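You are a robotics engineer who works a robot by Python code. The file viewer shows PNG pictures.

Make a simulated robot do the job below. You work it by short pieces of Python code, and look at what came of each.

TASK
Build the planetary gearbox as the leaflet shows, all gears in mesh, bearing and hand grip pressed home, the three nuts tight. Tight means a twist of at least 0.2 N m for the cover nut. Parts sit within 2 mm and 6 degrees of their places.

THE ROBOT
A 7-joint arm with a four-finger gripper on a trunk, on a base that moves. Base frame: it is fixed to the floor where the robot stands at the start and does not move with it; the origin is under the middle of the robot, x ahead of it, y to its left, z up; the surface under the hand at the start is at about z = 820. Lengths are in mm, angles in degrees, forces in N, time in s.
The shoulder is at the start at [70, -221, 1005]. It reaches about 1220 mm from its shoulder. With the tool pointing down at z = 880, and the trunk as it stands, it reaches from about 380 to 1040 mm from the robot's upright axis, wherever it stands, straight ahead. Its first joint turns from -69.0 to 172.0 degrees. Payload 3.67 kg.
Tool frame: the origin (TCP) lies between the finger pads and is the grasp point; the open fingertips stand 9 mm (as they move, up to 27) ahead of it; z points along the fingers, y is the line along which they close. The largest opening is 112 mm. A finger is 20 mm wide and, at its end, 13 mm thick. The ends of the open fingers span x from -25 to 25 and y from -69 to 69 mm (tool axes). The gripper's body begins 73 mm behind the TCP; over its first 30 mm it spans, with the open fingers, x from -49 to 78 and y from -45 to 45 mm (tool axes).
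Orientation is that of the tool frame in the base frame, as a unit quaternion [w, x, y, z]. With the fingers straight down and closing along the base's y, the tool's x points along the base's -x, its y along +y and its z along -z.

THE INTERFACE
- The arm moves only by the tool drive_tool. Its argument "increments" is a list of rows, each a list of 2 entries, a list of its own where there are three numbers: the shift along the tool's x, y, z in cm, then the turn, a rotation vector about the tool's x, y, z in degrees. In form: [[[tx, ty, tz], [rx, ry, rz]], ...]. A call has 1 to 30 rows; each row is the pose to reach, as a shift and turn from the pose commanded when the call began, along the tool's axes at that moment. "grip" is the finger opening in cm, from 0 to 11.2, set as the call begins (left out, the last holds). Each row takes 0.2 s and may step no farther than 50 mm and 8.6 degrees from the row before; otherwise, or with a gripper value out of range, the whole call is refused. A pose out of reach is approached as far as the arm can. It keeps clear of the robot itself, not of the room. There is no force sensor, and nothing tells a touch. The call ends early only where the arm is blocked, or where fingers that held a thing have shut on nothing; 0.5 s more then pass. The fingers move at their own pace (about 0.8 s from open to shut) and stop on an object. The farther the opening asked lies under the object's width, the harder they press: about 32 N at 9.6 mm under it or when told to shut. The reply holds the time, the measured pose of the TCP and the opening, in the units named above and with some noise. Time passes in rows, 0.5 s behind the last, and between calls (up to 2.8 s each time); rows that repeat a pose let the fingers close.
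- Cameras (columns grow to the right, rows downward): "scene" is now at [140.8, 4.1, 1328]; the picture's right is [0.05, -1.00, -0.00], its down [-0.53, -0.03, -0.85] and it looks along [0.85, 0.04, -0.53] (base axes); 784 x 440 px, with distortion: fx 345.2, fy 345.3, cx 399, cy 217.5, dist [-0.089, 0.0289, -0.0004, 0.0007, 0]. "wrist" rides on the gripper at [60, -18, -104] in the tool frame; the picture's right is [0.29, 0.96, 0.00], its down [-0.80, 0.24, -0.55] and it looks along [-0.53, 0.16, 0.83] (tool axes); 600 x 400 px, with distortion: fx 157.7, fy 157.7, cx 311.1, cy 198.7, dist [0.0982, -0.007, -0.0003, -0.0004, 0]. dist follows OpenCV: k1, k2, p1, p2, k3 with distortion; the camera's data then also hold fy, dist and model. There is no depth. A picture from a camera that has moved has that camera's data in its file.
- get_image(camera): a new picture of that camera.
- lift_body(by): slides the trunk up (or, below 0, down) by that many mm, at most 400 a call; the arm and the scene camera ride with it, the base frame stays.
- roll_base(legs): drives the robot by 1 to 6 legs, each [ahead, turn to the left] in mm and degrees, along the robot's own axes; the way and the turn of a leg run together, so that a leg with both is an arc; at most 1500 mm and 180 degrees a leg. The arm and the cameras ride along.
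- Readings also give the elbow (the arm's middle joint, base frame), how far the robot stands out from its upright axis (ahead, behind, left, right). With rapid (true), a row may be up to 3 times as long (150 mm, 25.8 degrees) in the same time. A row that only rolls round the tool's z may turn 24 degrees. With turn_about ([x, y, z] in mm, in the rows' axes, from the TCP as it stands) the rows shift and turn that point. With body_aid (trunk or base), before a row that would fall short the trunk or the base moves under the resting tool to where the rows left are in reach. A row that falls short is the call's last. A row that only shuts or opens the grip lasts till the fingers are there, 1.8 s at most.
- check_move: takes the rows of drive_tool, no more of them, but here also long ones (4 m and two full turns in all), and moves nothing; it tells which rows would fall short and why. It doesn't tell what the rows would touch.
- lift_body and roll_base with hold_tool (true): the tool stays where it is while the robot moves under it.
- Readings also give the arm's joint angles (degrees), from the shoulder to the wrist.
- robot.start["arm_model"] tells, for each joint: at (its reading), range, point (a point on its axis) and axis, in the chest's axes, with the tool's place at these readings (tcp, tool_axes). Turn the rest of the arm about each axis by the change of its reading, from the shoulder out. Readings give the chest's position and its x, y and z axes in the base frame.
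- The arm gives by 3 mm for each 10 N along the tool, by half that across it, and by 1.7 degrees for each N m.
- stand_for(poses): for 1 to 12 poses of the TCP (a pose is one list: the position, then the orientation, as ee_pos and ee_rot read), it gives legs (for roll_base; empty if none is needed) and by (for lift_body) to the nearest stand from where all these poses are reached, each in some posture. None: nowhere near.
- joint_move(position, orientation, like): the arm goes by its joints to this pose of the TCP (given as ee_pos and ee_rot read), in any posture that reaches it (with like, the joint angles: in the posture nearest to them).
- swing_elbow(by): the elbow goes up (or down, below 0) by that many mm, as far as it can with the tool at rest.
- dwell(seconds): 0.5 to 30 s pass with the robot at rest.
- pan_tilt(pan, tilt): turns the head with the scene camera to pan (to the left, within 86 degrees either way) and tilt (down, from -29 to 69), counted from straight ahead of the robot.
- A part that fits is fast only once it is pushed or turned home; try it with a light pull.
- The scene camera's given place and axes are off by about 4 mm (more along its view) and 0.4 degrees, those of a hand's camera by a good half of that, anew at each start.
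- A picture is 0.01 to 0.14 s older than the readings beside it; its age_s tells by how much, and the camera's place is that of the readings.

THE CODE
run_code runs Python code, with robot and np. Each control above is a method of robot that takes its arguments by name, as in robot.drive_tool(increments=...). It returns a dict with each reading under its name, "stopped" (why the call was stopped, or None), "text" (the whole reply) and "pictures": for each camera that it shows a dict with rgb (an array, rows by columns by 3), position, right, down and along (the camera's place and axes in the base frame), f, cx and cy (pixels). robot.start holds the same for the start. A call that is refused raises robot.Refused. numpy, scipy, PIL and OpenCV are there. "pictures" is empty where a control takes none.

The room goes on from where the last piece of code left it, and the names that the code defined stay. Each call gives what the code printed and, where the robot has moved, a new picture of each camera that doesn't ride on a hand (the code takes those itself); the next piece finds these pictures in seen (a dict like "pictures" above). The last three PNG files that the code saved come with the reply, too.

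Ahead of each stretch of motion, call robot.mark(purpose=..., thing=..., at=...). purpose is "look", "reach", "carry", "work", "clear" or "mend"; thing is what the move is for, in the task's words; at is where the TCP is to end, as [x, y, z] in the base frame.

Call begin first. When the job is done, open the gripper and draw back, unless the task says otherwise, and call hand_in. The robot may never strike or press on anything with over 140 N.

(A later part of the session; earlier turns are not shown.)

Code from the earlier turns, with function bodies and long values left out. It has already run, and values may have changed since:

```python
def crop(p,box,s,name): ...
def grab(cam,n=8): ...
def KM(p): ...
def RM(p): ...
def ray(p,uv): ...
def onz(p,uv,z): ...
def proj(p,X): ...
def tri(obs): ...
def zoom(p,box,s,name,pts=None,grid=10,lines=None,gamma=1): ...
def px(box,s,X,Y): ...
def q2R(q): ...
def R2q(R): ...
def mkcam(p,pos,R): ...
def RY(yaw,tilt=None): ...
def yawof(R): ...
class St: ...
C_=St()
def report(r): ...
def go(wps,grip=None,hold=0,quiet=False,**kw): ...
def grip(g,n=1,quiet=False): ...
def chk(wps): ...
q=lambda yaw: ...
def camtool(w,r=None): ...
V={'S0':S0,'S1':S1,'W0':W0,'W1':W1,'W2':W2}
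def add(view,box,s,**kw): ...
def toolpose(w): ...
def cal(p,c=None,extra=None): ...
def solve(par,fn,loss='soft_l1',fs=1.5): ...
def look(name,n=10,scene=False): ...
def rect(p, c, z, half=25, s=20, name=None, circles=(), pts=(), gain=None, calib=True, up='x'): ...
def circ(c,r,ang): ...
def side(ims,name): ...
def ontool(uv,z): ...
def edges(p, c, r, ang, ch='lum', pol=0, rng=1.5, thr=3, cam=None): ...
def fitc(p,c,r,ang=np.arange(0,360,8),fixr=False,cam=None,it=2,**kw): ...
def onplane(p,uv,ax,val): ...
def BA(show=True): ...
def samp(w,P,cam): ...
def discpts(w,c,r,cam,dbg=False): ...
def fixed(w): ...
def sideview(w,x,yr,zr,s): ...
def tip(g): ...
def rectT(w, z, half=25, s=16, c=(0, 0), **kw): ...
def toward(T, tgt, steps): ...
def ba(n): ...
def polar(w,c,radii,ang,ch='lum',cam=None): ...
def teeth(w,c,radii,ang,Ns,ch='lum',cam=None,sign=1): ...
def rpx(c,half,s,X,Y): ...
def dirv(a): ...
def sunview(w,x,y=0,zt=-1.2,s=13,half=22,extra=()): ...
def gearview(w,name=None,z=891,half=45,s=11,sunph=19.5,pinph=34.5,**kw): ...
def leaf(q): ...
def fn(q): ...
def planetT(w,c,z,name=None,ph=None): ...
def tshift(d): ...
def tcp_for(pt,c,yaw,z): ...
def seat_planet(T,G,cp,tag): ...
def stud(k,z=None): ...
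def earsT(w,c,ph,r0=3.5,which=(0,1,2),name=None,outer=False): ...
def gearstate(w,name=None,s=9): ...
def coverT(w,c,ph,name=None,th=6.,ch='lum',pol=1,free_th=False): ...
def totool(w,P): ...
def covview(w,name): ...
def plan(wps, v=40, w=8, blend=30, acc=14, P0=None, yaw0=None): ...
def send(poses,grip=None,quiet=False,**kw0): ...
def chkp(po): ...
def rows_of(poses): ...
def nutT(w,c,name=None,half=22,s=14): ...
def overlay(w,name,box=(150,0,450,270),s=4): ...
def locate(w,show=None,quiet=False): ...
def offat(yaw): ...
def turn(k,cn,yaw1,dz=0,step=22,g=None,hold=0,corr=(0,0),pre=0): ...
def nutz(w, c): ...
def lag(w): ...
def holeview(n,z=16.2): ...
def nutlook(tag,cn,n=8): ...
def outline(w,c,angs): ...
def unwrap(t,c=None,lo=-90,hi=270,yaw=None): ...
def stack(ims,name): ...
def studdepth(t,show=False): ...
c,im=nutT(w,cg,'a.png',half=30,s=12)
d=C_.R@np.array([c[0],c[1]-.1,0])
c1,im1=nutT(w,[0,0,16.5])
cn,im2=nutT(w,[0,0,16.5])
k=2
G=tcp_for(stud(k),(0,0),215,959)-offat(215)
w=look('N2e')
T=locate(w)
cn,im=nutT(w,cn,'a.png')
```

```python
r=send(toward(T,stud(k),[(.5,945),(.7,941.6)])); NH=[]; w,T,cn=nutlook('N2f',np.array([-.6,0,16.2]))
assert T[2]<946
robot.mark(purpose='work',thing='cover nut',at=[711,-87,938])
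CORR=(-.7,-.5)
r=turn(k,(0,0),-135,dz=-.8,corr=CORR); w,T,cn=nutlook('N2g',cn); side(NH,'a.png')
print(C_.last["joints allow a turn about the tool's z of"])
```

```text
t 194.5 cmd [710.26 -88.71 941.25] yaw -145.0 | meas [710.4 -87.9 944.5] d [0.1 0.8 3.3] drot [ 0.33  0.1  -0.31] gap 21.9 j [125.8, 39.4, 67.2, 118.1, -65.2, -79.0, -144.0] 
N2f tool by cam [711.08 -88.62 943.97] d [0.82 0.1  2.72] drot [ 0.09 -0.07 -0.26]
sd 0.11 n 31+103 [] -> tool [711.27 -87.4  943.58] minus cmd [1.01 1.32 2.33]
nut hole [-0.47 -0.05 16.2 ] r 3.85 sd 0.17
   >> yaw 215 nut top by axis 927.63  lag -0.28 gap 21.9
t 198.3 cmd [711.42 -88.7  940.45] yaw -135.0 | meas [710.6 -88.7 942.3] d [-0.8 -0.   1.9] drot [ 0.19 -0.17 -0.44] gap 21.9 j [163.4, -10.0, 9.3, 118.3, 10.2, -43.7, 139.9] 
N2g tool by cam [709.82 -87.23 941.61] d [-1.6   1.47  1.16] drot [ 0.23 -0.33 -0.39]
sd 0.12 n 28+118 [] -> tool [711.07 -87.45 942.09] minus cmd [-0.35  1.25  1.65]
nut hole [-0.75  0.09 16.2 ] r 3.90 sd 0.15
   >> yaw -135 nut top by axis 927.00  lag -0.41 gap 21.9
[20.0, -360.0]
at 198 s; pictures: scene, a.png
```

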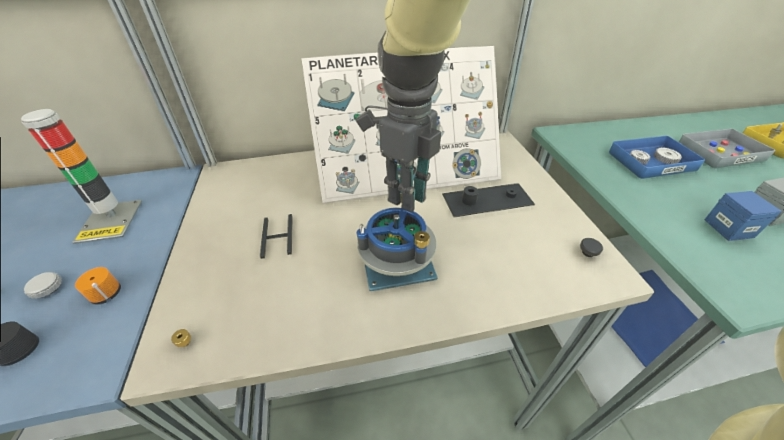

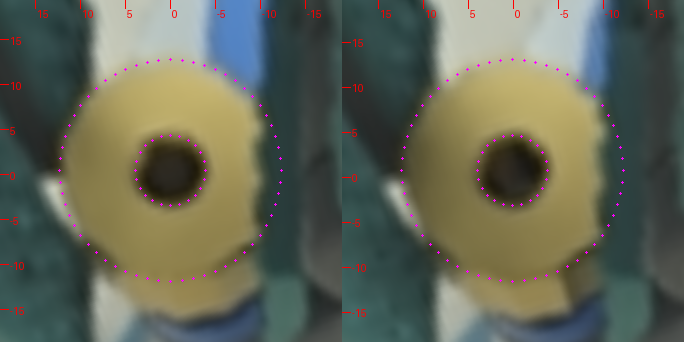

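```python
NH=[]
for i,dz in enumerate((1.8,0,0)):
    r=turn(k,(0,0),215,dz=dz,g=34,pre=1,corr=CORR); r=grip(16,1); w,T,cn=nutlook('N2h%d'%i,np.array([-.7,0,16.2]))
    assert 21<C_.last['finger_gap']<23.5 and np.hypot(*cn[:2])<2.2
    r=turn(k,(0,0),-135,dz=-1,corr=CORR); w,T,cn=nutlook('N2i%d'%i,cn)
side(NH[::2]+NH[-1:],'a.png')
for t in ['N2h0','N2h1','N2h2','N2i1','N2i2']: studdepth(t)
stack([unwrap(t) for t in ['N2f','N2g','N2h0','N2i0','N2h1','N2i1','N2h2','N2i2']],'b.png')
```

```text
t 202.5 cmd [710.72 -88.2  942.25] yaw -145.0 | meas [709.5 -88.6 942.6] d [-1.2 -0.4  0.4] drot [ 0.29 -0.15  0.17] gap 34.4 j [125.6, 39.5, 67.4, 118.3, -65.5, -79.0, -144.2] 
t 203.3 cmd [710.72 -88.2  942.25] yaw -145.0 | meas [710.  -89.  942.2] d [-0.7 -0.8 -0. ] drot [ 0.29 -0.15  0.17] gap 22.8 j [125.6, 39.5, 67.3, 118.3, -65.5, -78.9, -144.2] 
N2h0 tool by cam [711.34 -87.5  941.22] d [ 0.62  0.7  -1.03] drot [ 0.31 -0.17  0.29]
sd 0.12 n 31+99 [] -> tool [710.82 -87.81 941.59] minus cmd [ 0.1   0.39 -0.66]
nut hole [-0.37 -0.05 16.2 ] r 3.90 sd 0.22
   >> yaw 215 nut top by axis 926.49  lag 0.23 gap 22.8
t 207.3 cmd [711.42 -88.7  941.25] yaw -135.0 | meas [709.7 -87.7 940.6] d [-1.7  1.  -0.6] drot [-0.11 -0.04 -0.08] gap 22.3 j [163.1, -9.3, 9.9, 118.2, 8.5, -43.8, 141.2] 
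N2i0 tool by cam [708.55 -87.45 941.09] d [-2.87  1.25 -0.16] drot [ 0.04  0.05 -0.06]
sd 0.12 n 29+119 [] -> tool [711.27 -87.32 940.46] minus cmd [-0.15  1.38 -0.79]
nut hole [-0.89 -0.07 16.2 ] r 3.78 sd 0.21
   >> yaw -135 nut top by axis 925.30  lag -0.07 gap 22.3
t 211.5 cmd [710.72 -88.2  941.25] yaw -145.0 | meas [710.6 -87.7 941.8] d [-0.1  0.5  0.6] drot [ 0.14 -0.07  0.17] gap 33.6 j [125.0, 39.6, 67.9, 118.3, -65.8, -79.4, -143.9] 
t 212.0 cmd [710.72 -88.2  941.25] yaw -145.0 | meas [711.  -87.6 941.6] d [0.3 0.6 0.4] drot [ 0.07 -0.22  0.17] gap 22.4 j [125.1, 39.5, 67.8, 118.2, -65.8, -79.4, -144.0] 
N2h1 tool by cam [709.74 -87.76 941.56] d [-0.99  0.43  0.31] drot [ 0.1  -0.08  0.13]
sd 0.11 n 32+104 [] -> tool [711.39 -87.41 941.22] minus cmd [ 0.67  0.79 -0.03]
nut hole [-0.64 -0.15 16.2 ] r 3.90 sd 0.24
   >> yaw 215 nut top by axis 925.39  lag 0.15 gap 22.4
t 215.8 cmd [711.42 -88.7  940.25] yaw -135.0 | meas [710.5 -88.  940.6] d [-0.9  0.7  0.4] drot [ 0.11  0.04 -0.44] gap 22.1 j [162.9, -8.5, 10.4, 118.2, 7.3, -43.5, 142.5] 
N2i1 tool by cam [711.73 -87.59 939.28] d [ 0.31  1.11 -0.97] drot [ 0.07 -0.11 -0.28]
sd 0.12 n 29+116 [] -> tool [711.18 -87.27 940.22] minus cmd [-0.24  1.43 -0.03]
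nut hole [-0.49 -0.03 16.2 ] r 4.01 sd 0.19
   >> yaw -135 nut top by axis 924.29  lag -0.36 gap 22.1
t 220.1 cmd [710.72 -88.2  940.25] yaw -145.0 | meas [710.7 -87.6 940.4] d [-0.   0.6  0.2] drot [ 0.36 -0.01 -0.09] gap 34.6 j [124.6, 39.6, 68.1, 118.2, -66.0, -79.4, -143.7] 
t 220.7 cmd [710.72 -88.2  940.25] yaw -145.0 | meas [710.9 -87.5 940.1] d [ 0.2  0.7 -0.1] drot [ 0.36 -0.01 -0.09] gap 22.7 j [124.6, 39.6, 68.1, 118.2, -66.0, -79.4, -143.6] 
N2h2 tool by cam [711.46 -87.3  938.97] d [ 0.74  0.9  -1.28] drot [ 0.19  0.05 -0.03]
sd 0.12 n 31+107 [] -> tool [711.76 -86.84 939.46] minus cmd [ 1.04  1.36 -0.79]
nut hole [-1.34  0.21 16.2 ] r 3.98 sd 0.29
   >> yaw 215 nut top by axis 923.80  lag -0.06 gap 22.7
t 224.5 cmd [711.42 -88.7  939.25] yaw -135.0 | meas [710.3 -87.7 938.2] d [-1.1  1.  -1. ] drot [ 0.15 -0.06 -0.23] gap 22.0 j [162.6, -7.4, 11.0, 118.3, 5.6, -43.1, 143.9] 
N2i2 tool by cam [710.82 -87.2  937.56] d [-0.6   1.49 -1.69] drot [ 0.25 -0.   -0.2 ]
sd 0.11 n 29+120 [] -> tool [711.28 -87.38 937.87] minus cmd [-0.14  1.32 -1.38]
nut hole [-1.04  0.14 16.2 ] r 4.02 sd 0.19
   >> yaw -135 nut top by axis 923.09  lag -0.21 gap 22.0
N2h0 yaw -145 rimfar -12.35 holefar -4.25 studfar 1.10 rimnear 12.50 | stud-hole 5.35  stud-rimmid 1.03  studlum 48
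N2h1 yaw -145 rimfar -12.45 holefar -4.00 studfar 0.55 rimnear 12.35 | stud-hole 4.55  stud-rimmid 0.60  studlum 77
N2h2 yaw -145 rimfar -12.70 holefar -4.45 studfar 0.00 rimnear 12.10 | stud-hole 4.45  stud-rimmid 0.30  studlum 121
N2i1 yaw -135 rimfar -12.55 holefar -4.15 studfar 0.10 rimnear 12.15 | stud-hole 4.25  stud-rimmid 0.30  studlum 105
N2i2 yaw -135 rimfar -12.85 holefar -4.60 studfar -0.50 rimnear 12.45 | stud-hole 4.10  stud-rimmid -0.30  studlum 128
at 224 s; pictures: scene, a.png, b.png
```

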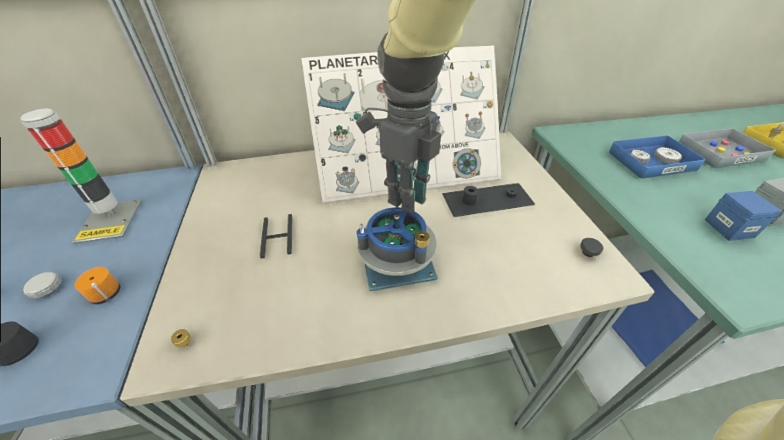

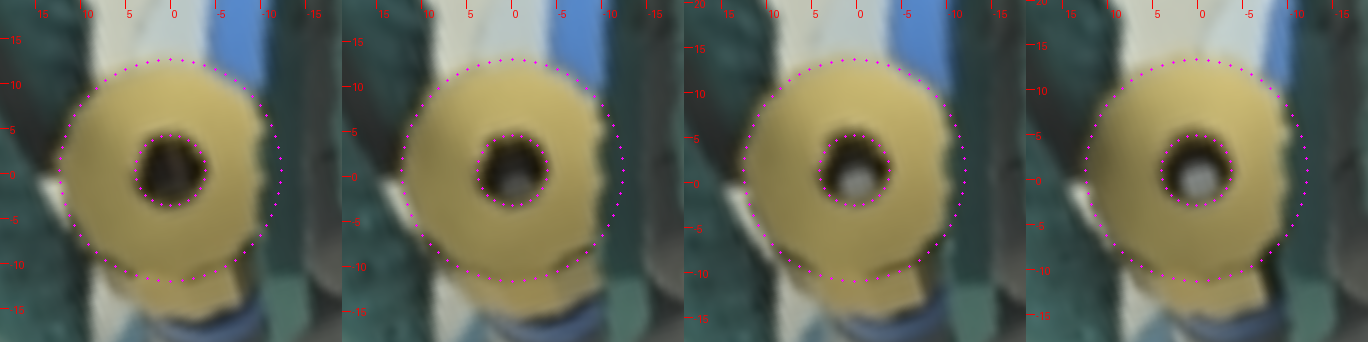

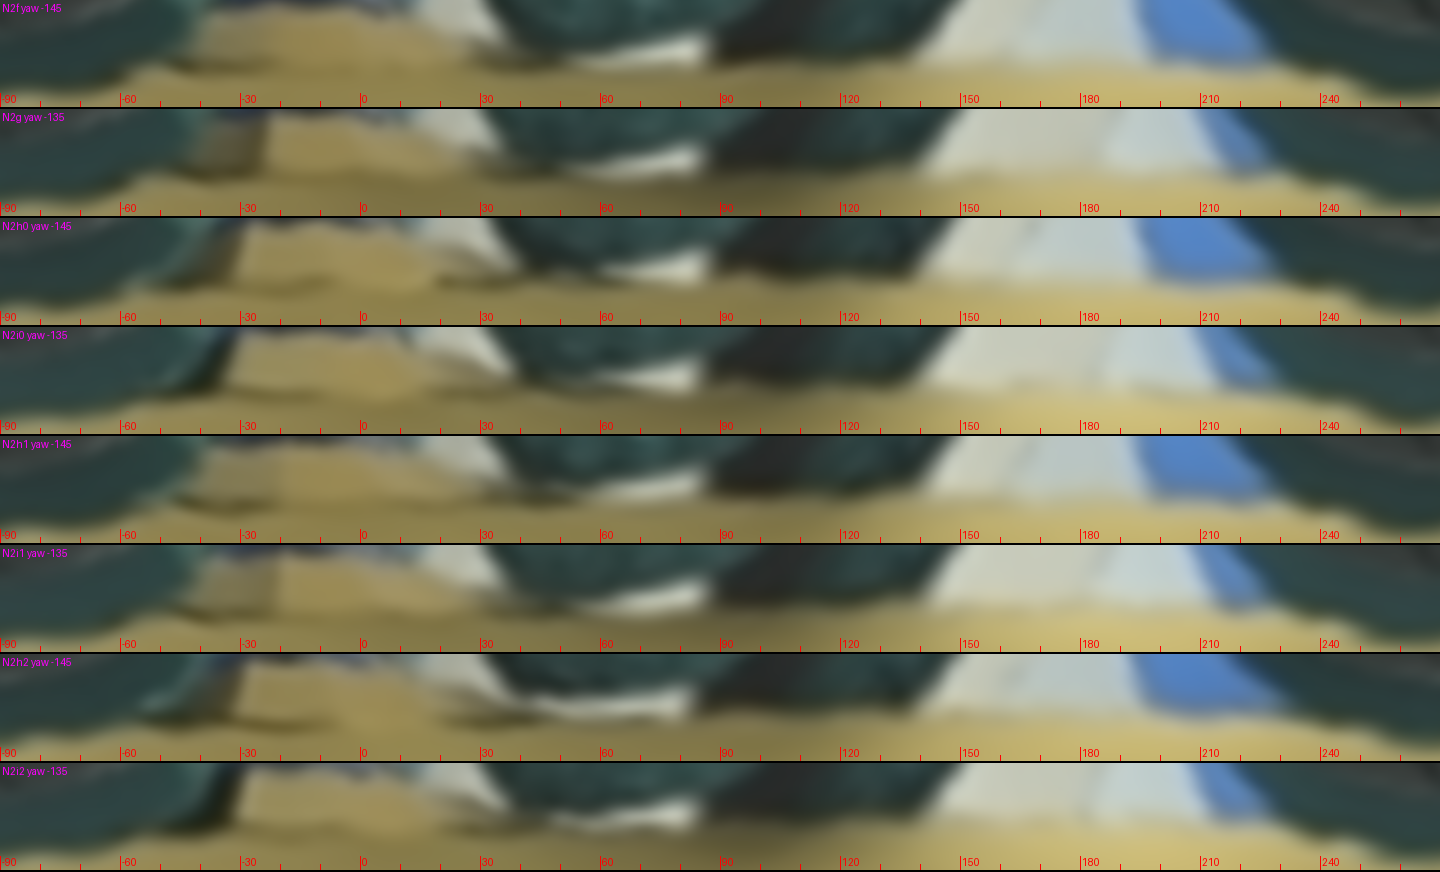

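```python
NH=[]
r=turn(k,(0,0),215,dz=-.3,g=34,pre=1,corr=CORR); r=grip(12,1); w,T,cn=nutlook('N2j',np.array([-.7,0,16.2]))
r=turn(k,(0,0),-95,dz=-.8,corr=CORR); w,T,cn=nutlook('N2k',cn)
r=turn(k,(0,0),-134,dz=0,step=14,corr=CORR); w,T,cn=nutlook('N2l',cn)
side(NH,'a.png')
for t in ['N2j','N2k','N2l']: studdepth(t)
stack([unwrap(t) for t in ['N2j','N2k','N2l']],'b.png')
```

```text
t 228.8 cmd [710.72 -88.2  938.95] yaw -145.0 | meas [710.9 -86.9 938.5] d [ 0.2  1.3 -0.4] drot [-0.03  0.11  0.17] gap 34.2 j [124.1, 39.7, 68.8, 118.2, -66.2, -79.9, -143.7] 
t 229.3 cmd [710.72 -88.2  938.95] yaw -145.0 | meas [710.  -88.3 939.4] d [-0.7 -0.1  0.5] drot [-0.03  0.11  0.17] gap 22.4 j [124.1, 39.8, 68.7, 118.2, -66.3, -79.9, -143.7] 
N2j tool by cam [710.35 -87.86 939.33] d [-0.37  0.34  0.38] drot [0.16 0.09 0.28]
sd 0.11 n 31+106 [] -> tool [711.51 -87.22 938.81] minus cmd [ 0.79  0.98 -0.14]
nut hole [-0.68 -0.1  16.2 ] r 4.08 sd 0.27
   >> yaw 215 nut top by axis 922.68  lag 0.22 gap 22.4
t 232.7 cmd [711.42 -88.7  938.15] yaw -95.0 | meas [709.3 -88.3 938.7] d [-2.1  0.4  0.6] drot [0.09 0.24 0.54] gap 22.4 j [159.7, 3.0, 18.4, 118.2, -12.8, -44.1, 120.1] 
N2k tool by cam [710.84 -87.31 937.62] d [-0.58  1.39 -0.53] drot [0.06 0.08 0.55]
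sd 0.16 n 72+119 [] -> tool [710.66 -87.46 937.36] minus cmd [-0.76  1.24 -0.79]
nut hole [-1.29  0.21 16.2 ] r 4.26 sd 0.19
   >> yaw -95 nut top by axis 923.63  lag 0.54 gap 22.4
t 233.8 cmd [711.42 -88.7  938.15] yaw -134.0 | meas [709.1 -88.3 938.6] d [-2.3  0.4  0.5] drot [ 0.26 -0.02  0.41] gap 22.4 j [162.2, -5.8, 12.1, 118.3, 2.8, -42.9, 145.0] 
N2l tool by cam [710.64 -88.57 937.78] d [-0.78  0.13 -0.37] drot [ 0.28 -0.1   0.4 ]
sd 0.11 n 27+116 [] -> tool [711.14 -87.41 937.43] minus cmd [-0.28  1.29 -0.72]
nut hole [-1.1  0.2 16.2] r 4.01 sd 0.21
   >> yaw -134 nut top by axis 922.95  lag 0.41 gap 22.4
N2j yaw -145 rimfar -12.45 holefar -4.50 studfar -0.60 rimnear 12.20 | stud-hole 3.90  stud-rimmid -0.48  studlum 138
N2k yaw -95 rimfar -12.65 holefar -4.45 studfar -0.55 rimnear 12.45 | stud-hole 3.90  stud-rimmid -0.45  studlum 231
N2l yaw -134 rimfar -12.90 holefar -4.35 studfar -0.55 rimnear 12.60 | stud-hole 3.80  stud-rimmid -0.40  studlum 126
at 234 s; pictures: scene, a.png, b.png
```

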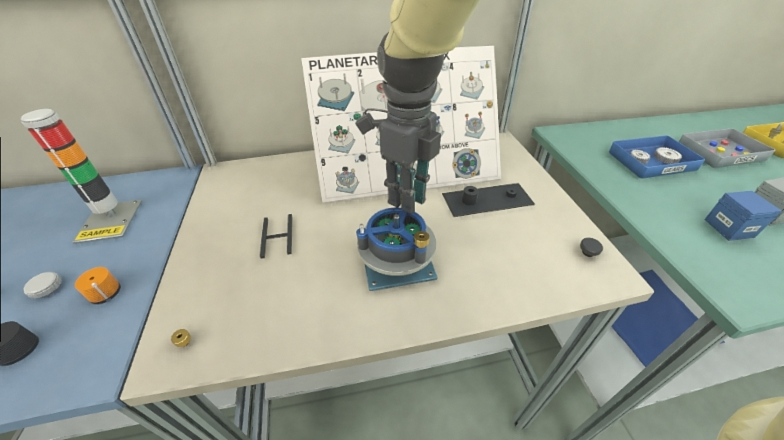

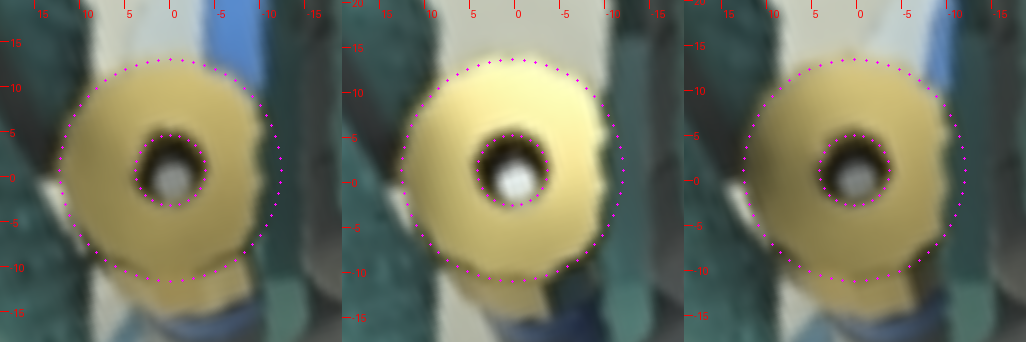

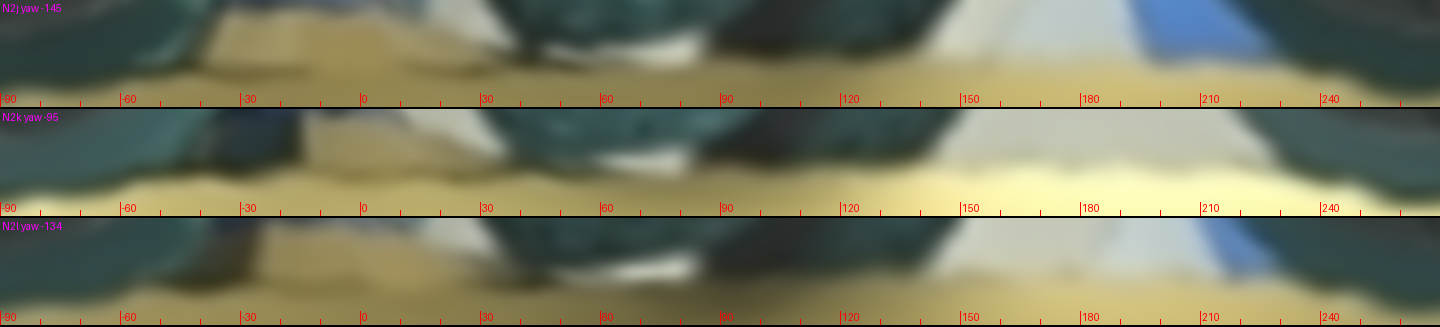

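```python
N3=np.array([534.6,285.0,837])
for y3,ye in ((55,240),(55,230)):
    seq=[(np.r_[C_.P[:2],985],RY(-134)),(np.r_[620,100,975],RY(-40)),(np.r_[N3[:2],950],RY(y3)),(np.r_[N3[:2],854],RY(y3)),(np.r_[N3[:2],980],RY(y3+30)),(np.r_[600,130,980],RY(160)),(np.r_[stud(0)[:2],980],RY(ye)),(np.r_[stud(0)[:2],940],RY(ye))]
    print(y3,ye,chkp(seq+[(np.r_[stud(0)[:2],940],RY(y)) for y in (150,60,-30,-100)]))
print(chkp([(np.r_[stud(0)[:2],940],RY(y)) for y in (-100,-125,-135,-145,-155)]))
s=grab('scene',8); uv=proj(cal(s),N3); print(uv); zoom(s,(int(uv[0])-25,int(uv[1])-20,int(uv[0])+25,int(uv[1])+25),14,'a.png',pts=proj(cal(s),circ(N3,12.3,np.arange(0,360,20.))))
```

```text
55 240 every row is in reach
55 230 every row is in reach
every row is in reach
[178.74826027 335.17421031]
at 234 s; pictures: scene, a.png
```

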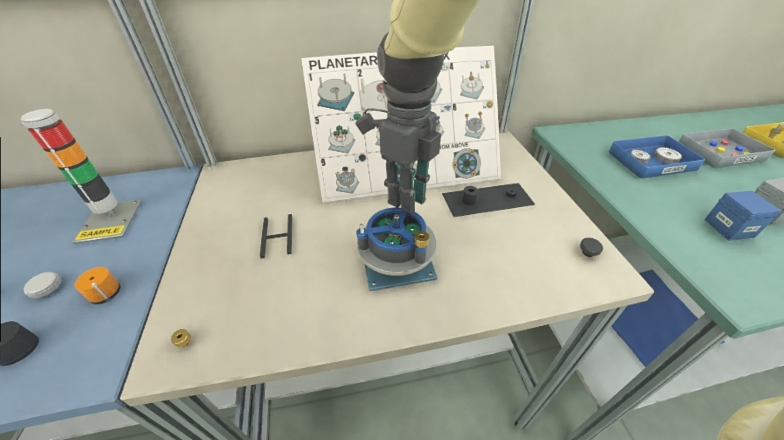

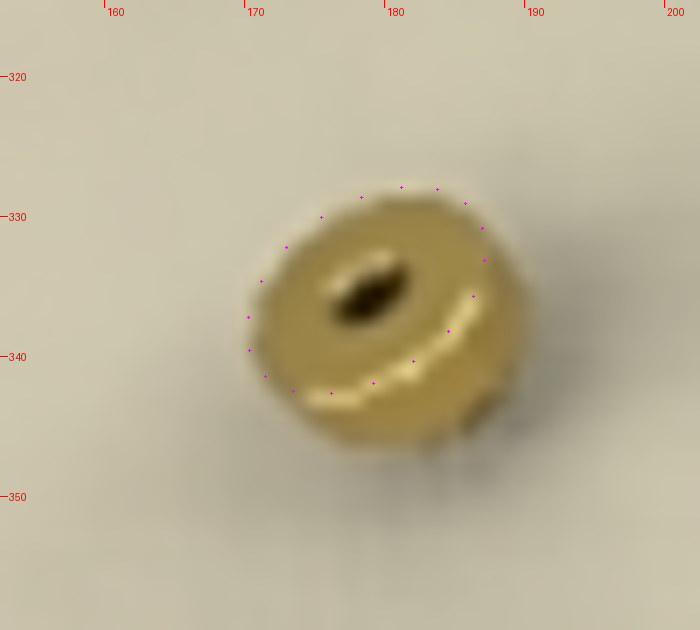

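```python
robot.mark(purpose='clear',thing='cover nut',at=[711,-88,985])
r=grip(38,1)
robot.mark(purpose='reach',thing='cover nut',at=[535,285,854])
r=go([(np.r_[C_.P[:2],990],-125),([620,100,985],-45),([535.3,284,950],42),([535.3,284,880],55)],blend=28,w=8.4)
w=look('N3a'); P,R=toolpose(w)
cg=R.T@(N3-P); print(cg)
c,im=nutT(w,cg,'a.png',half=30,s=12); print('nut at',P+R@c)
```

```text
t 234.5 cmd [711.42 -88.7  938.15] yaw -134.0 | meas [710.8 -90.5 939. ] d [-0.6 -1.8  0.9] drot [ 0.15 -0.06  0.05] gap 38.5 j [162.2, -5.8, 12.0, 118.2, 2.9, -43.1, 145.0] 
t 240.1 cmd [535.3 284.  880. ] yaw 55.0 | meas [534.7 285.1 880.9] d [-0.6  1.1  0.9] drot [-0.1  -0.05  0.28] gap 38.5 j [136.8, -8.0, 66.5, 110.4, -47.0, -53.7, 38.2] 
N3a tool by cam [535.29 285.31 879.32] d [-0.01  1.31 -0.68] drot [-0.18 -0.02  0.2 ]
[ 0.54709442  0.48192557 42.31639292]
nut hole [ 3.22 -0.8  42.32] r 3.86 sd 0.15
nut at [534.12109672 282.07238659 837.00922963]
at 240 s; pictures: scene, a.png
```

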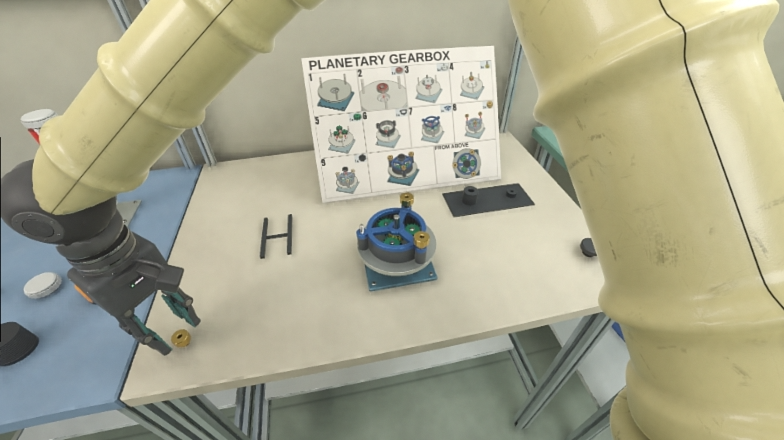

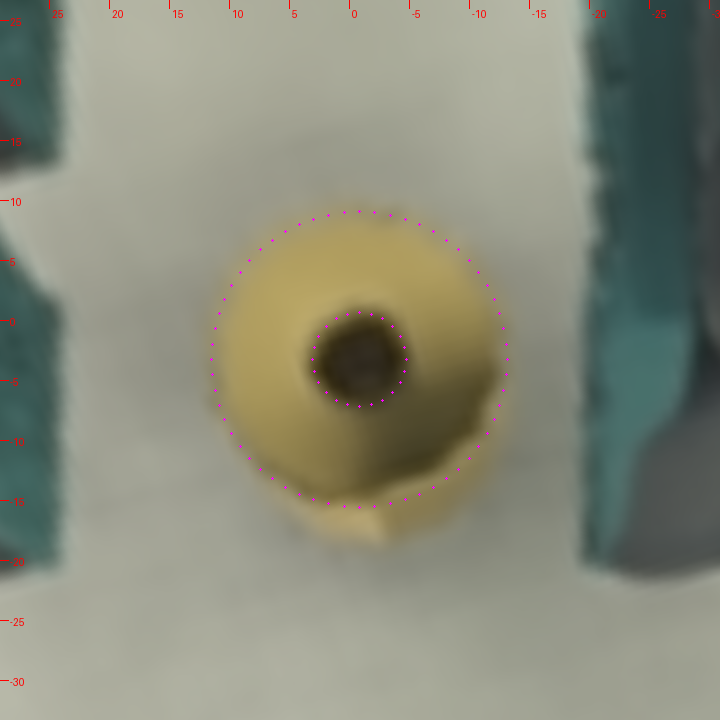

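```python
d=C_.R@np.array([c[0]+.3,c[1],0]); 
r=send([(C_.P+d*f+[0,0,-z],C_.R) for f,z in ((.6,9),(1,20),(1,25.7))])
w=look('N3b'); c1,im1=nutT(w,[0,0,16.5])
assert np.hypot(*c1[:2])<2.2
r=grip(16,2); w=look('N3c'); cn,im2=nutT(w,[0,0,16.5]); side([im1,im2],'a.png')
```

```text
t 241.1 cmd [533.93 280.66 854.3 ] yaw 55.0 | meas [532.5 281.3 855. ] d [-1.4  0.6  0.7] drot [-0.15  0.05  0.18] gap 38.5 j [136.3, -9.3, 64.7, 111.4, -48.1, -50.9, 39.0] 
N3b tool by cam [534.48 282.28 854.31] d [0.55 1.62 0.01] drot [-0.19 -0.04  0.17]
nut hole [ 0.12 -0.43 16.5 ] r 3.61 sd 0.22
t 241.8 cmd [533.93 280.66 854.3 ] yaw 55.0 | meas [532.  282.7 854.9] d [-1.9  2.   0.6] drot [-0.15  0.05  0.18] gap 22.0 j [136.3, -9.3, 64.7, 111.5, -48.1, -50.8, 39.1] 
N3c tool by cam [532.72 282.28 854.3 ] d [-1.21  1.62 -0.  ] drot [-0.14 -0.11  0.15]
nut hole [-0.1   0.04 16.5 ] r 3.68 sd 0.16
at 242 s; pictures: scene, a.png
```

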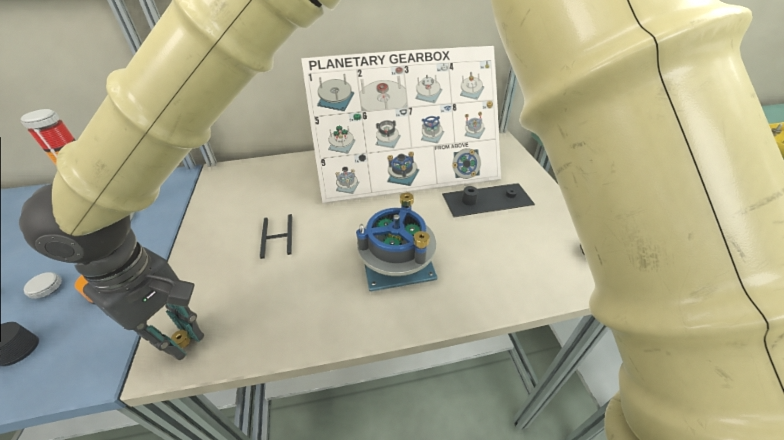

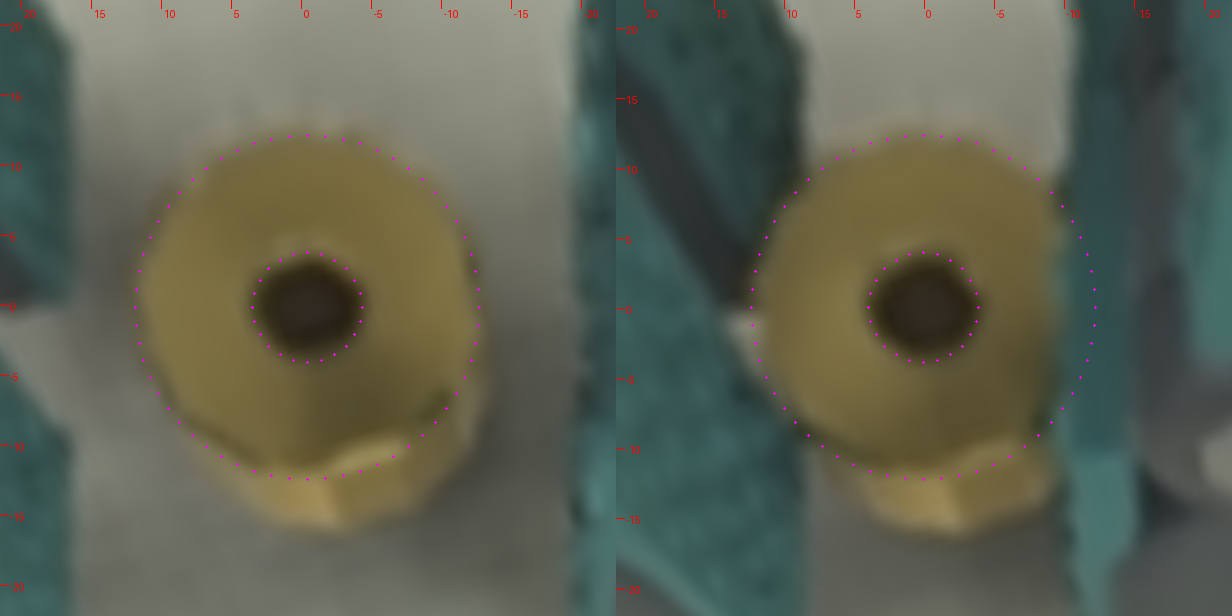

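```python
k=0
robot.mark(purpose='carry',thing='cover nut',at=[654,-4,942])
G=tcp_for(stud(k),(0,0),230,959)-np.array([0,.9,0]); G[2]=960.5; print(G)
r=go([(np.r_[C_.P[:2],885],None),(np.r_[C_.P[:2]+[12,-30],975],85),(np.r_[G[:2],980],230),(G,None)],blend=25,w=8.4)
w=look('N3d'); T=locate(w,show='b.png'); cn,im=nutT(w,cn,'a.png'); print(stud(k),T-stud(k))
```

```text
[653.62583472  -5.07971944 960.5       ]
t 247.1 cmd [653.63  -5.08 960.5 ] yaw -130.0 | meas [652.8  -4.5 961.4] d [-0.8  0.6  0.9] drot [ 0.   0.  -0.1] gap 22.0 j [110.9, 34.0, 89.3, 120.9, -69.5, -90.6, -143.0] 
N3d tool by cam [653.72  -4.26 960.49] d [ 0.1   0.82 -0.01] drot [-0.03 -0.08 -0.04]
sd 0.12 n 44+27 ['scr_fl'] -> tool [653.58  -3.75 960.36] minus cmd [-0.05  1.33 -0.14]
nut hole [-0.39 -0.11 16.5 ] r 3.94 sd 0.29
[653.62583472  -4.17971944 918.8       ] [-0.04938042  0.4259658  41.56095966]
at 247 s; pictures: scene, b.png, a.png
```

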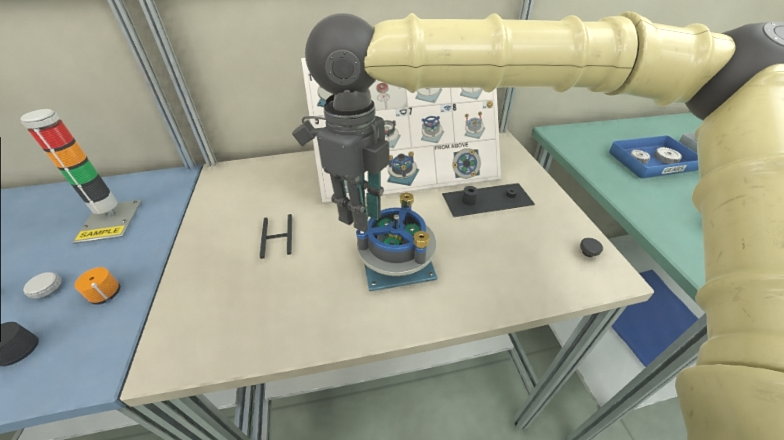

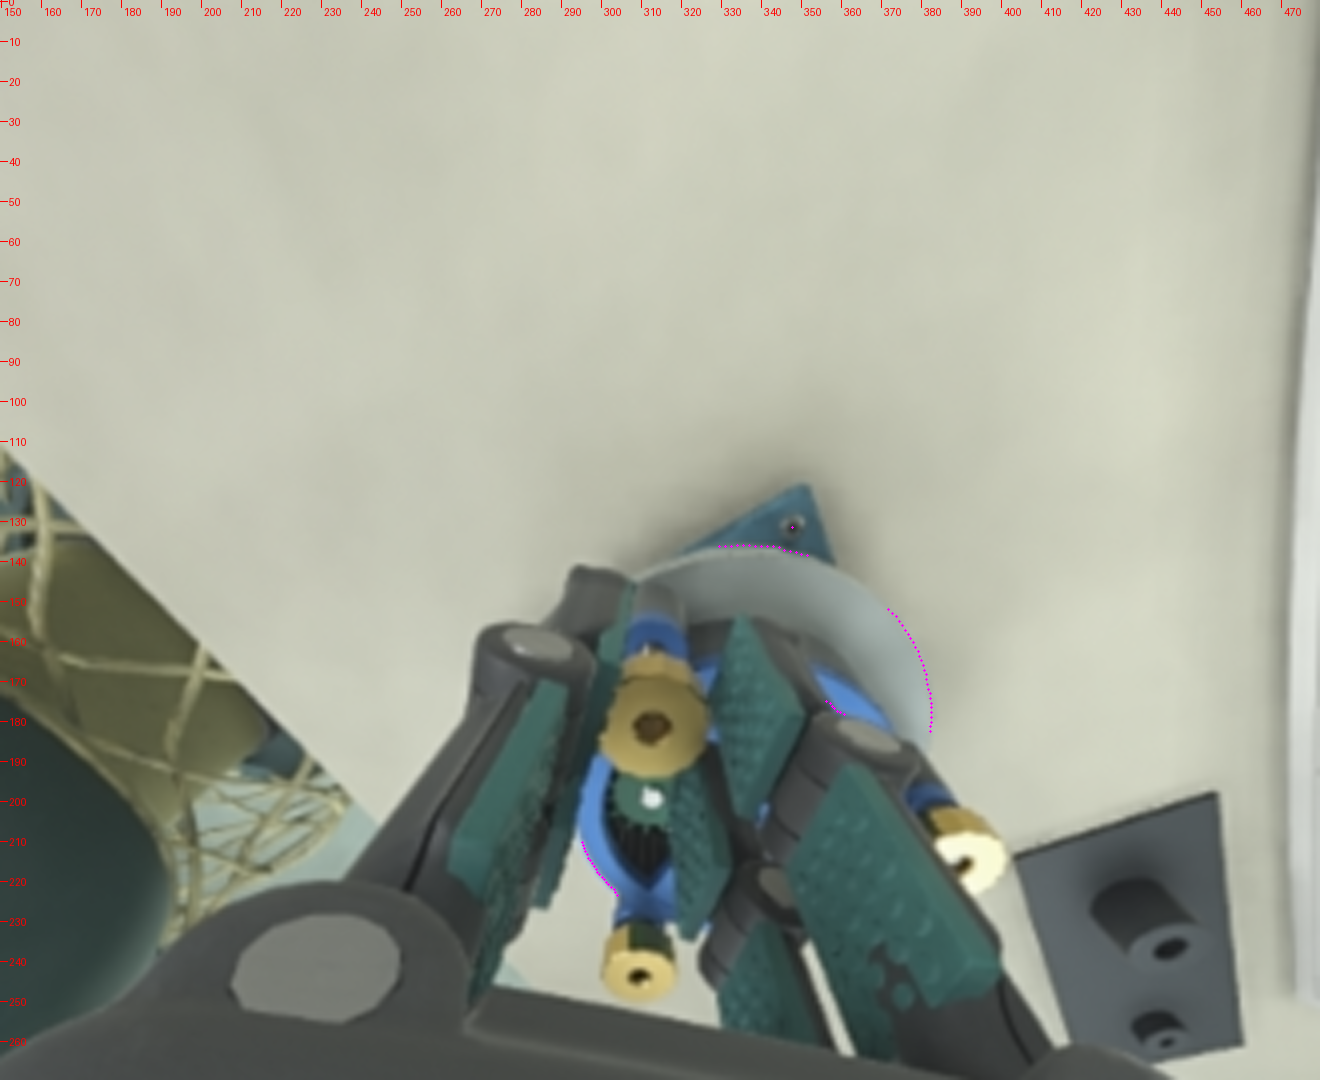

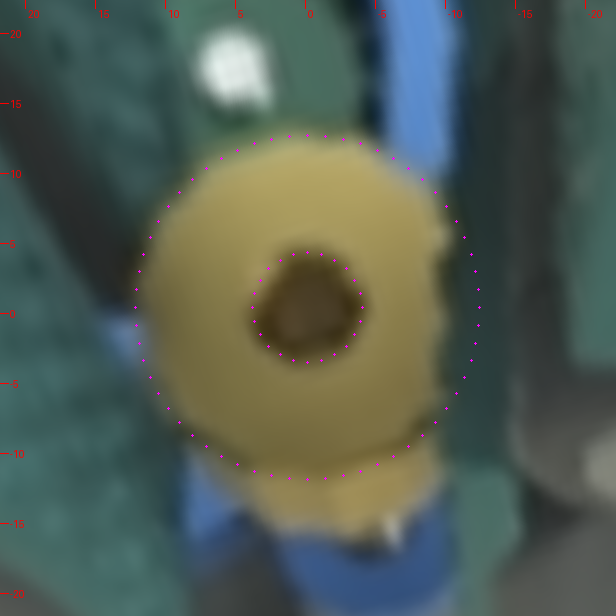

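```python
r=send(toward(T,stud(k)+[.1,.1,0],[(1,957),(1,953),(1,950)])); w=look('N3e'); T=locate(w); cn,im=nutT(w,cn); print(T-stud(k))
assert T[2]<951.5 and np.hypot(*(T-stud(k))[:2])<1.3
r=send(toward(T,stud(k),[(.5,945),(.7,941.6)])); NH=[]; w,T,cn=nutlook('N3f',np.array([-.4,0,16.2])); side([im]+NH,'a.png')
```

```text
t 248.1 cmd [653.78  -5.41 950.14] yaw -130.0 | meas [653.7  -5.4 950.5] d [-0.1  0.   0.4] drot [ 0.05 -0.1  -0.1 ] gap 22.0 j [109.8, 34.2, 89.3, 121.4, -70.6, -90.4, -142.6] 
N3e tool by cam [652.9   -5.24 949.93] d [-0.88  0.16 -0.21] drot [ 0.04 -0.07 -0.04]
sd 0.11 n 45+25 ['scr_fl'] -> tool [653.52  -4.51 950.54] minus cmd [-0.26  0.9   0.41]
nut hole [-0.36 -0.2  16.5 ] r 3.72 sd 0.23
[-0.10912279 -0.32743122 31.74475266]
t 248.7 cmd [653.85  -5.18 941.19] yaw -130.0 | meas [653.7  -5.9 944. ] d [-0.2 -0.7  2.8] drot [ 0.05 -0.1  -0.1 ] gap 22.0 j [109.6, 34.1, 88.8, 121.6, -71.1, -89.8, -142.6] 
N3f tool by cam [654.33  -3.92 945.32] d [0.48 1.26 4.13] drot [ 0.15 -0.06 -0.1 ]
sd 0.12 n 46+27 ['scr_fl'] -> tool [653.82  -4.24 943.62] minus cmd [-0.03  0.94  2.43]
nut hole [-0.19 -0.23 16.2 ] r 3.78 sd 0.23
   >> yaw 230 nut top by axis 927.51  lag -0.10 gap 22.0
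at 249 s; pictures: scene, a.png
```

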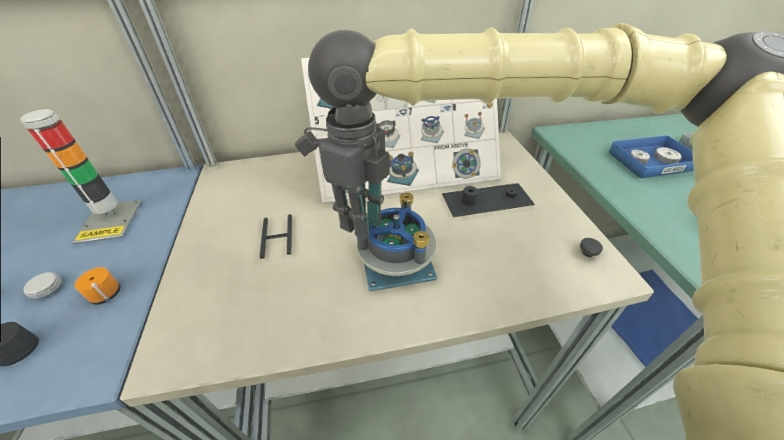

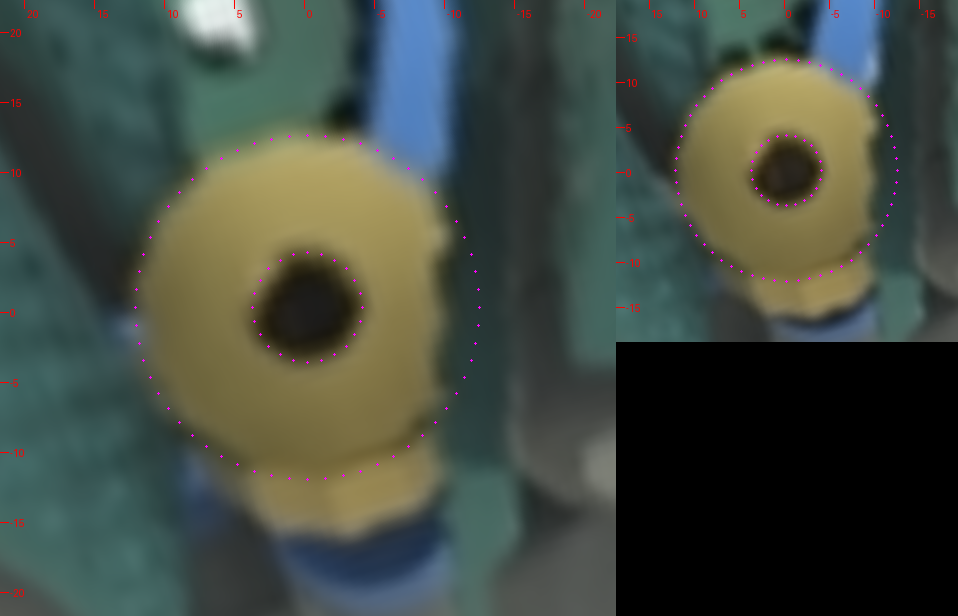

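```python
print(chkp([(C_.P,RY(y)) for y in np.linspace(210,-150,19)]))
robot.mark(purpose='work',thing='cover nut',at=[654,-4,938])
CORR=(-.5,-.4); NH=[]
r=turn(k,(0,0),-150,dz=-1.1,corr=CORR); w,T,cn=nutlook('N3g',cn)
for i,dz in enumerate((2.0,0)):
    r=turn(k,(0,0),230,dz=dz,g=34,pre=1,corr=CORR); r=grip(16,1); w,T,cn=nutlook('N3h%d'%i,np.array([-.7,0,16.2]))
    assert 21<C_.last['finger_gap']<23.5 and np.hypot(*cn[:2])<2.2
    r=turn(k,(0,0),-150,dz=-1.25,corr=CORR); w,T,cn=nutlook('N3i%d'%i,cn)
side(NH[1:],'a.png')
stack([unwrap(t) for t in ['N3f','N3g','N3h0','N3i0','N3h1','N3i1']],'b.png')
```

```text
every row is in reach
t 253.0 cmd [654.43  -5.38 940.09] yaw -150.0 | meas [652.7  -5.5 941.7] d [-1.7 -0.1  1.6] drot [ 0.14 -0.08 -0.57] gap 22.0 j [165.6, -7.2, 22.7, 121.7, 1.6, -42.2, 173.1] 
N3g tool by cam [653.57  -4.97 941.39] d [-0.85  0.41  1.3 ] drot [ 0.22 -0.04 -0.56]
sd 0.16 n 47+37 ['scr_fl'] -> tool [654.23  -4.17 941.76] minus cmd [-0.2   1.21  1.66]
nut hole [-0.91  0.01 16.2 ] r 3.89 sd 0.19
   >> yaw -150 nut top by axis 926.32  lag -0.56 gap 22.0
t 257.9 cmd [653.73  -4.88 942.09] yaw -130.0 | meas [652.   -4.7 942.8] d [-1.7  0.2  0.7] drot [ 0.21  0.1  -0.1 ] gap 34.6 j [116.6, 33.5, 81.0, 121.7, -67.9, -83.7, -144.7] 
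t 258.4 cmd [653.73  -4.88 942.09] yaw -130.0 | meas [654.   -4.3 942.8] d [0.3 0.6 0.7] drot [0.1  0.05 0.05] gap 22.8 j [116.6, 33.5, 80.9, 121.6, -68.1, -83.7, -144.9] 
N3h0 tool by cam [654.16  -3.4  942.11] d [0.44 1.48 0.02] drot [ 0.14 -0.1   0.05]
sd 0.13 n 46+28 ['scr_fl'] -> tool [654.13  -3.57 941.77] minus cmd [ 0.4   1.31 -0.33]
nut hole [-1.21  0.1  16.2 ] r 3.89 sd 0.18
   >> yaw 230 nut top by axis 926.29  lag 0.05 gap 22.8
t 262.6 cmd [654.43  -5.38 940.84] yaw -150.0 | meas [652.8  -5.5 940.5] d [-1.6 -0.1 -0.3] drot [ 0.28 -0.16 -0.09] gap 22.8 j [166.3, -9.0, 21.6, 121.7, 5.0, -42.1, 169.5] 
N3i0 tool by cam [654.23  -4.04 942.22] d [-0.2   1.34  1.38] drot [ 0.26 -0.09 -0.1 ]
sd 0.11 n 48+46 ['scr_fl'] -> tool [654.61  -3.78 940.73] minus cmd [ 0.18  1.6  -0.11]
nut hole [-1.27  0.02 16.2 ] r 4.04 sd 0.24
   >> yaw -150 nut top by axis 924.88  lag -0.09 gap 22.8
t 267.4 cmd [653.73  -4.88 940.84] yaw -130.0 | meas [652.8  -6.  939.9] d [-0.9 -1.1 -0.9] drot [0.1  0.05 0.16] gap 33.6 j [116.0, 33.7, 81.5, 121.7, -68.3, -84.1, -144.9] 
t 267.9 cmd [653.73  -4.88 940.84] yaw -130.0 | meas [653.1  -6.  939.6] d [-0.6 -1.1 -1.2] drot [0.1  0.05 0.16] gap 22.7 j [116.0, 33.7, 81.5, 121.7, -68.4, -84.1, -144.9] 
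N3h1 tool by cam [653.46  -4.63 941.58] d [-0.27  0.25  0.73] drot [ 0.21 -0.02  0.19]
sd 0.16 n 46+28 ['scr_fl'] -> tool [654.1   -4.07 940.42] minus cmd [ 0.37  0.81 -0.43]
nut hole [-0.95 -0.02 16.2 ] r 3.95 sd 0.22
   >> yaw 230 nut top by axis 925.30  lag 0.18 gap 22.7
t 272.1 cmd [654.43  -5.38 939.59] yaw -150.0 | meas [653.8  -5.5 940.6] d [-0.6 -0.1  1. ] drot [ 0.36 -0.02 -0.2 ] gap 22.3 j [165.7, -8.0, 22.2, 121.8, 3.2, -41.9, 171.3] 
N3i1 tool by cam [654.52  -5.06 938.41] d [ 0.09  0.32 -1.19] drot [ 0.41 -0.1  -0.12]
sd 0.16 n 47+42 ['scr_fl'] -> tool [654.31  -4.14 938.86] minus cmd [-0.11  1.24 -0.73]
nut hole [-1.06 -0.02 16.2 ] r 4.15 sd 0.26
   >> yaw -150 nut top by axis 923.45  lag -0.16 gap 22.3
at 272 s; pictures: scene, a.png, b.png
```

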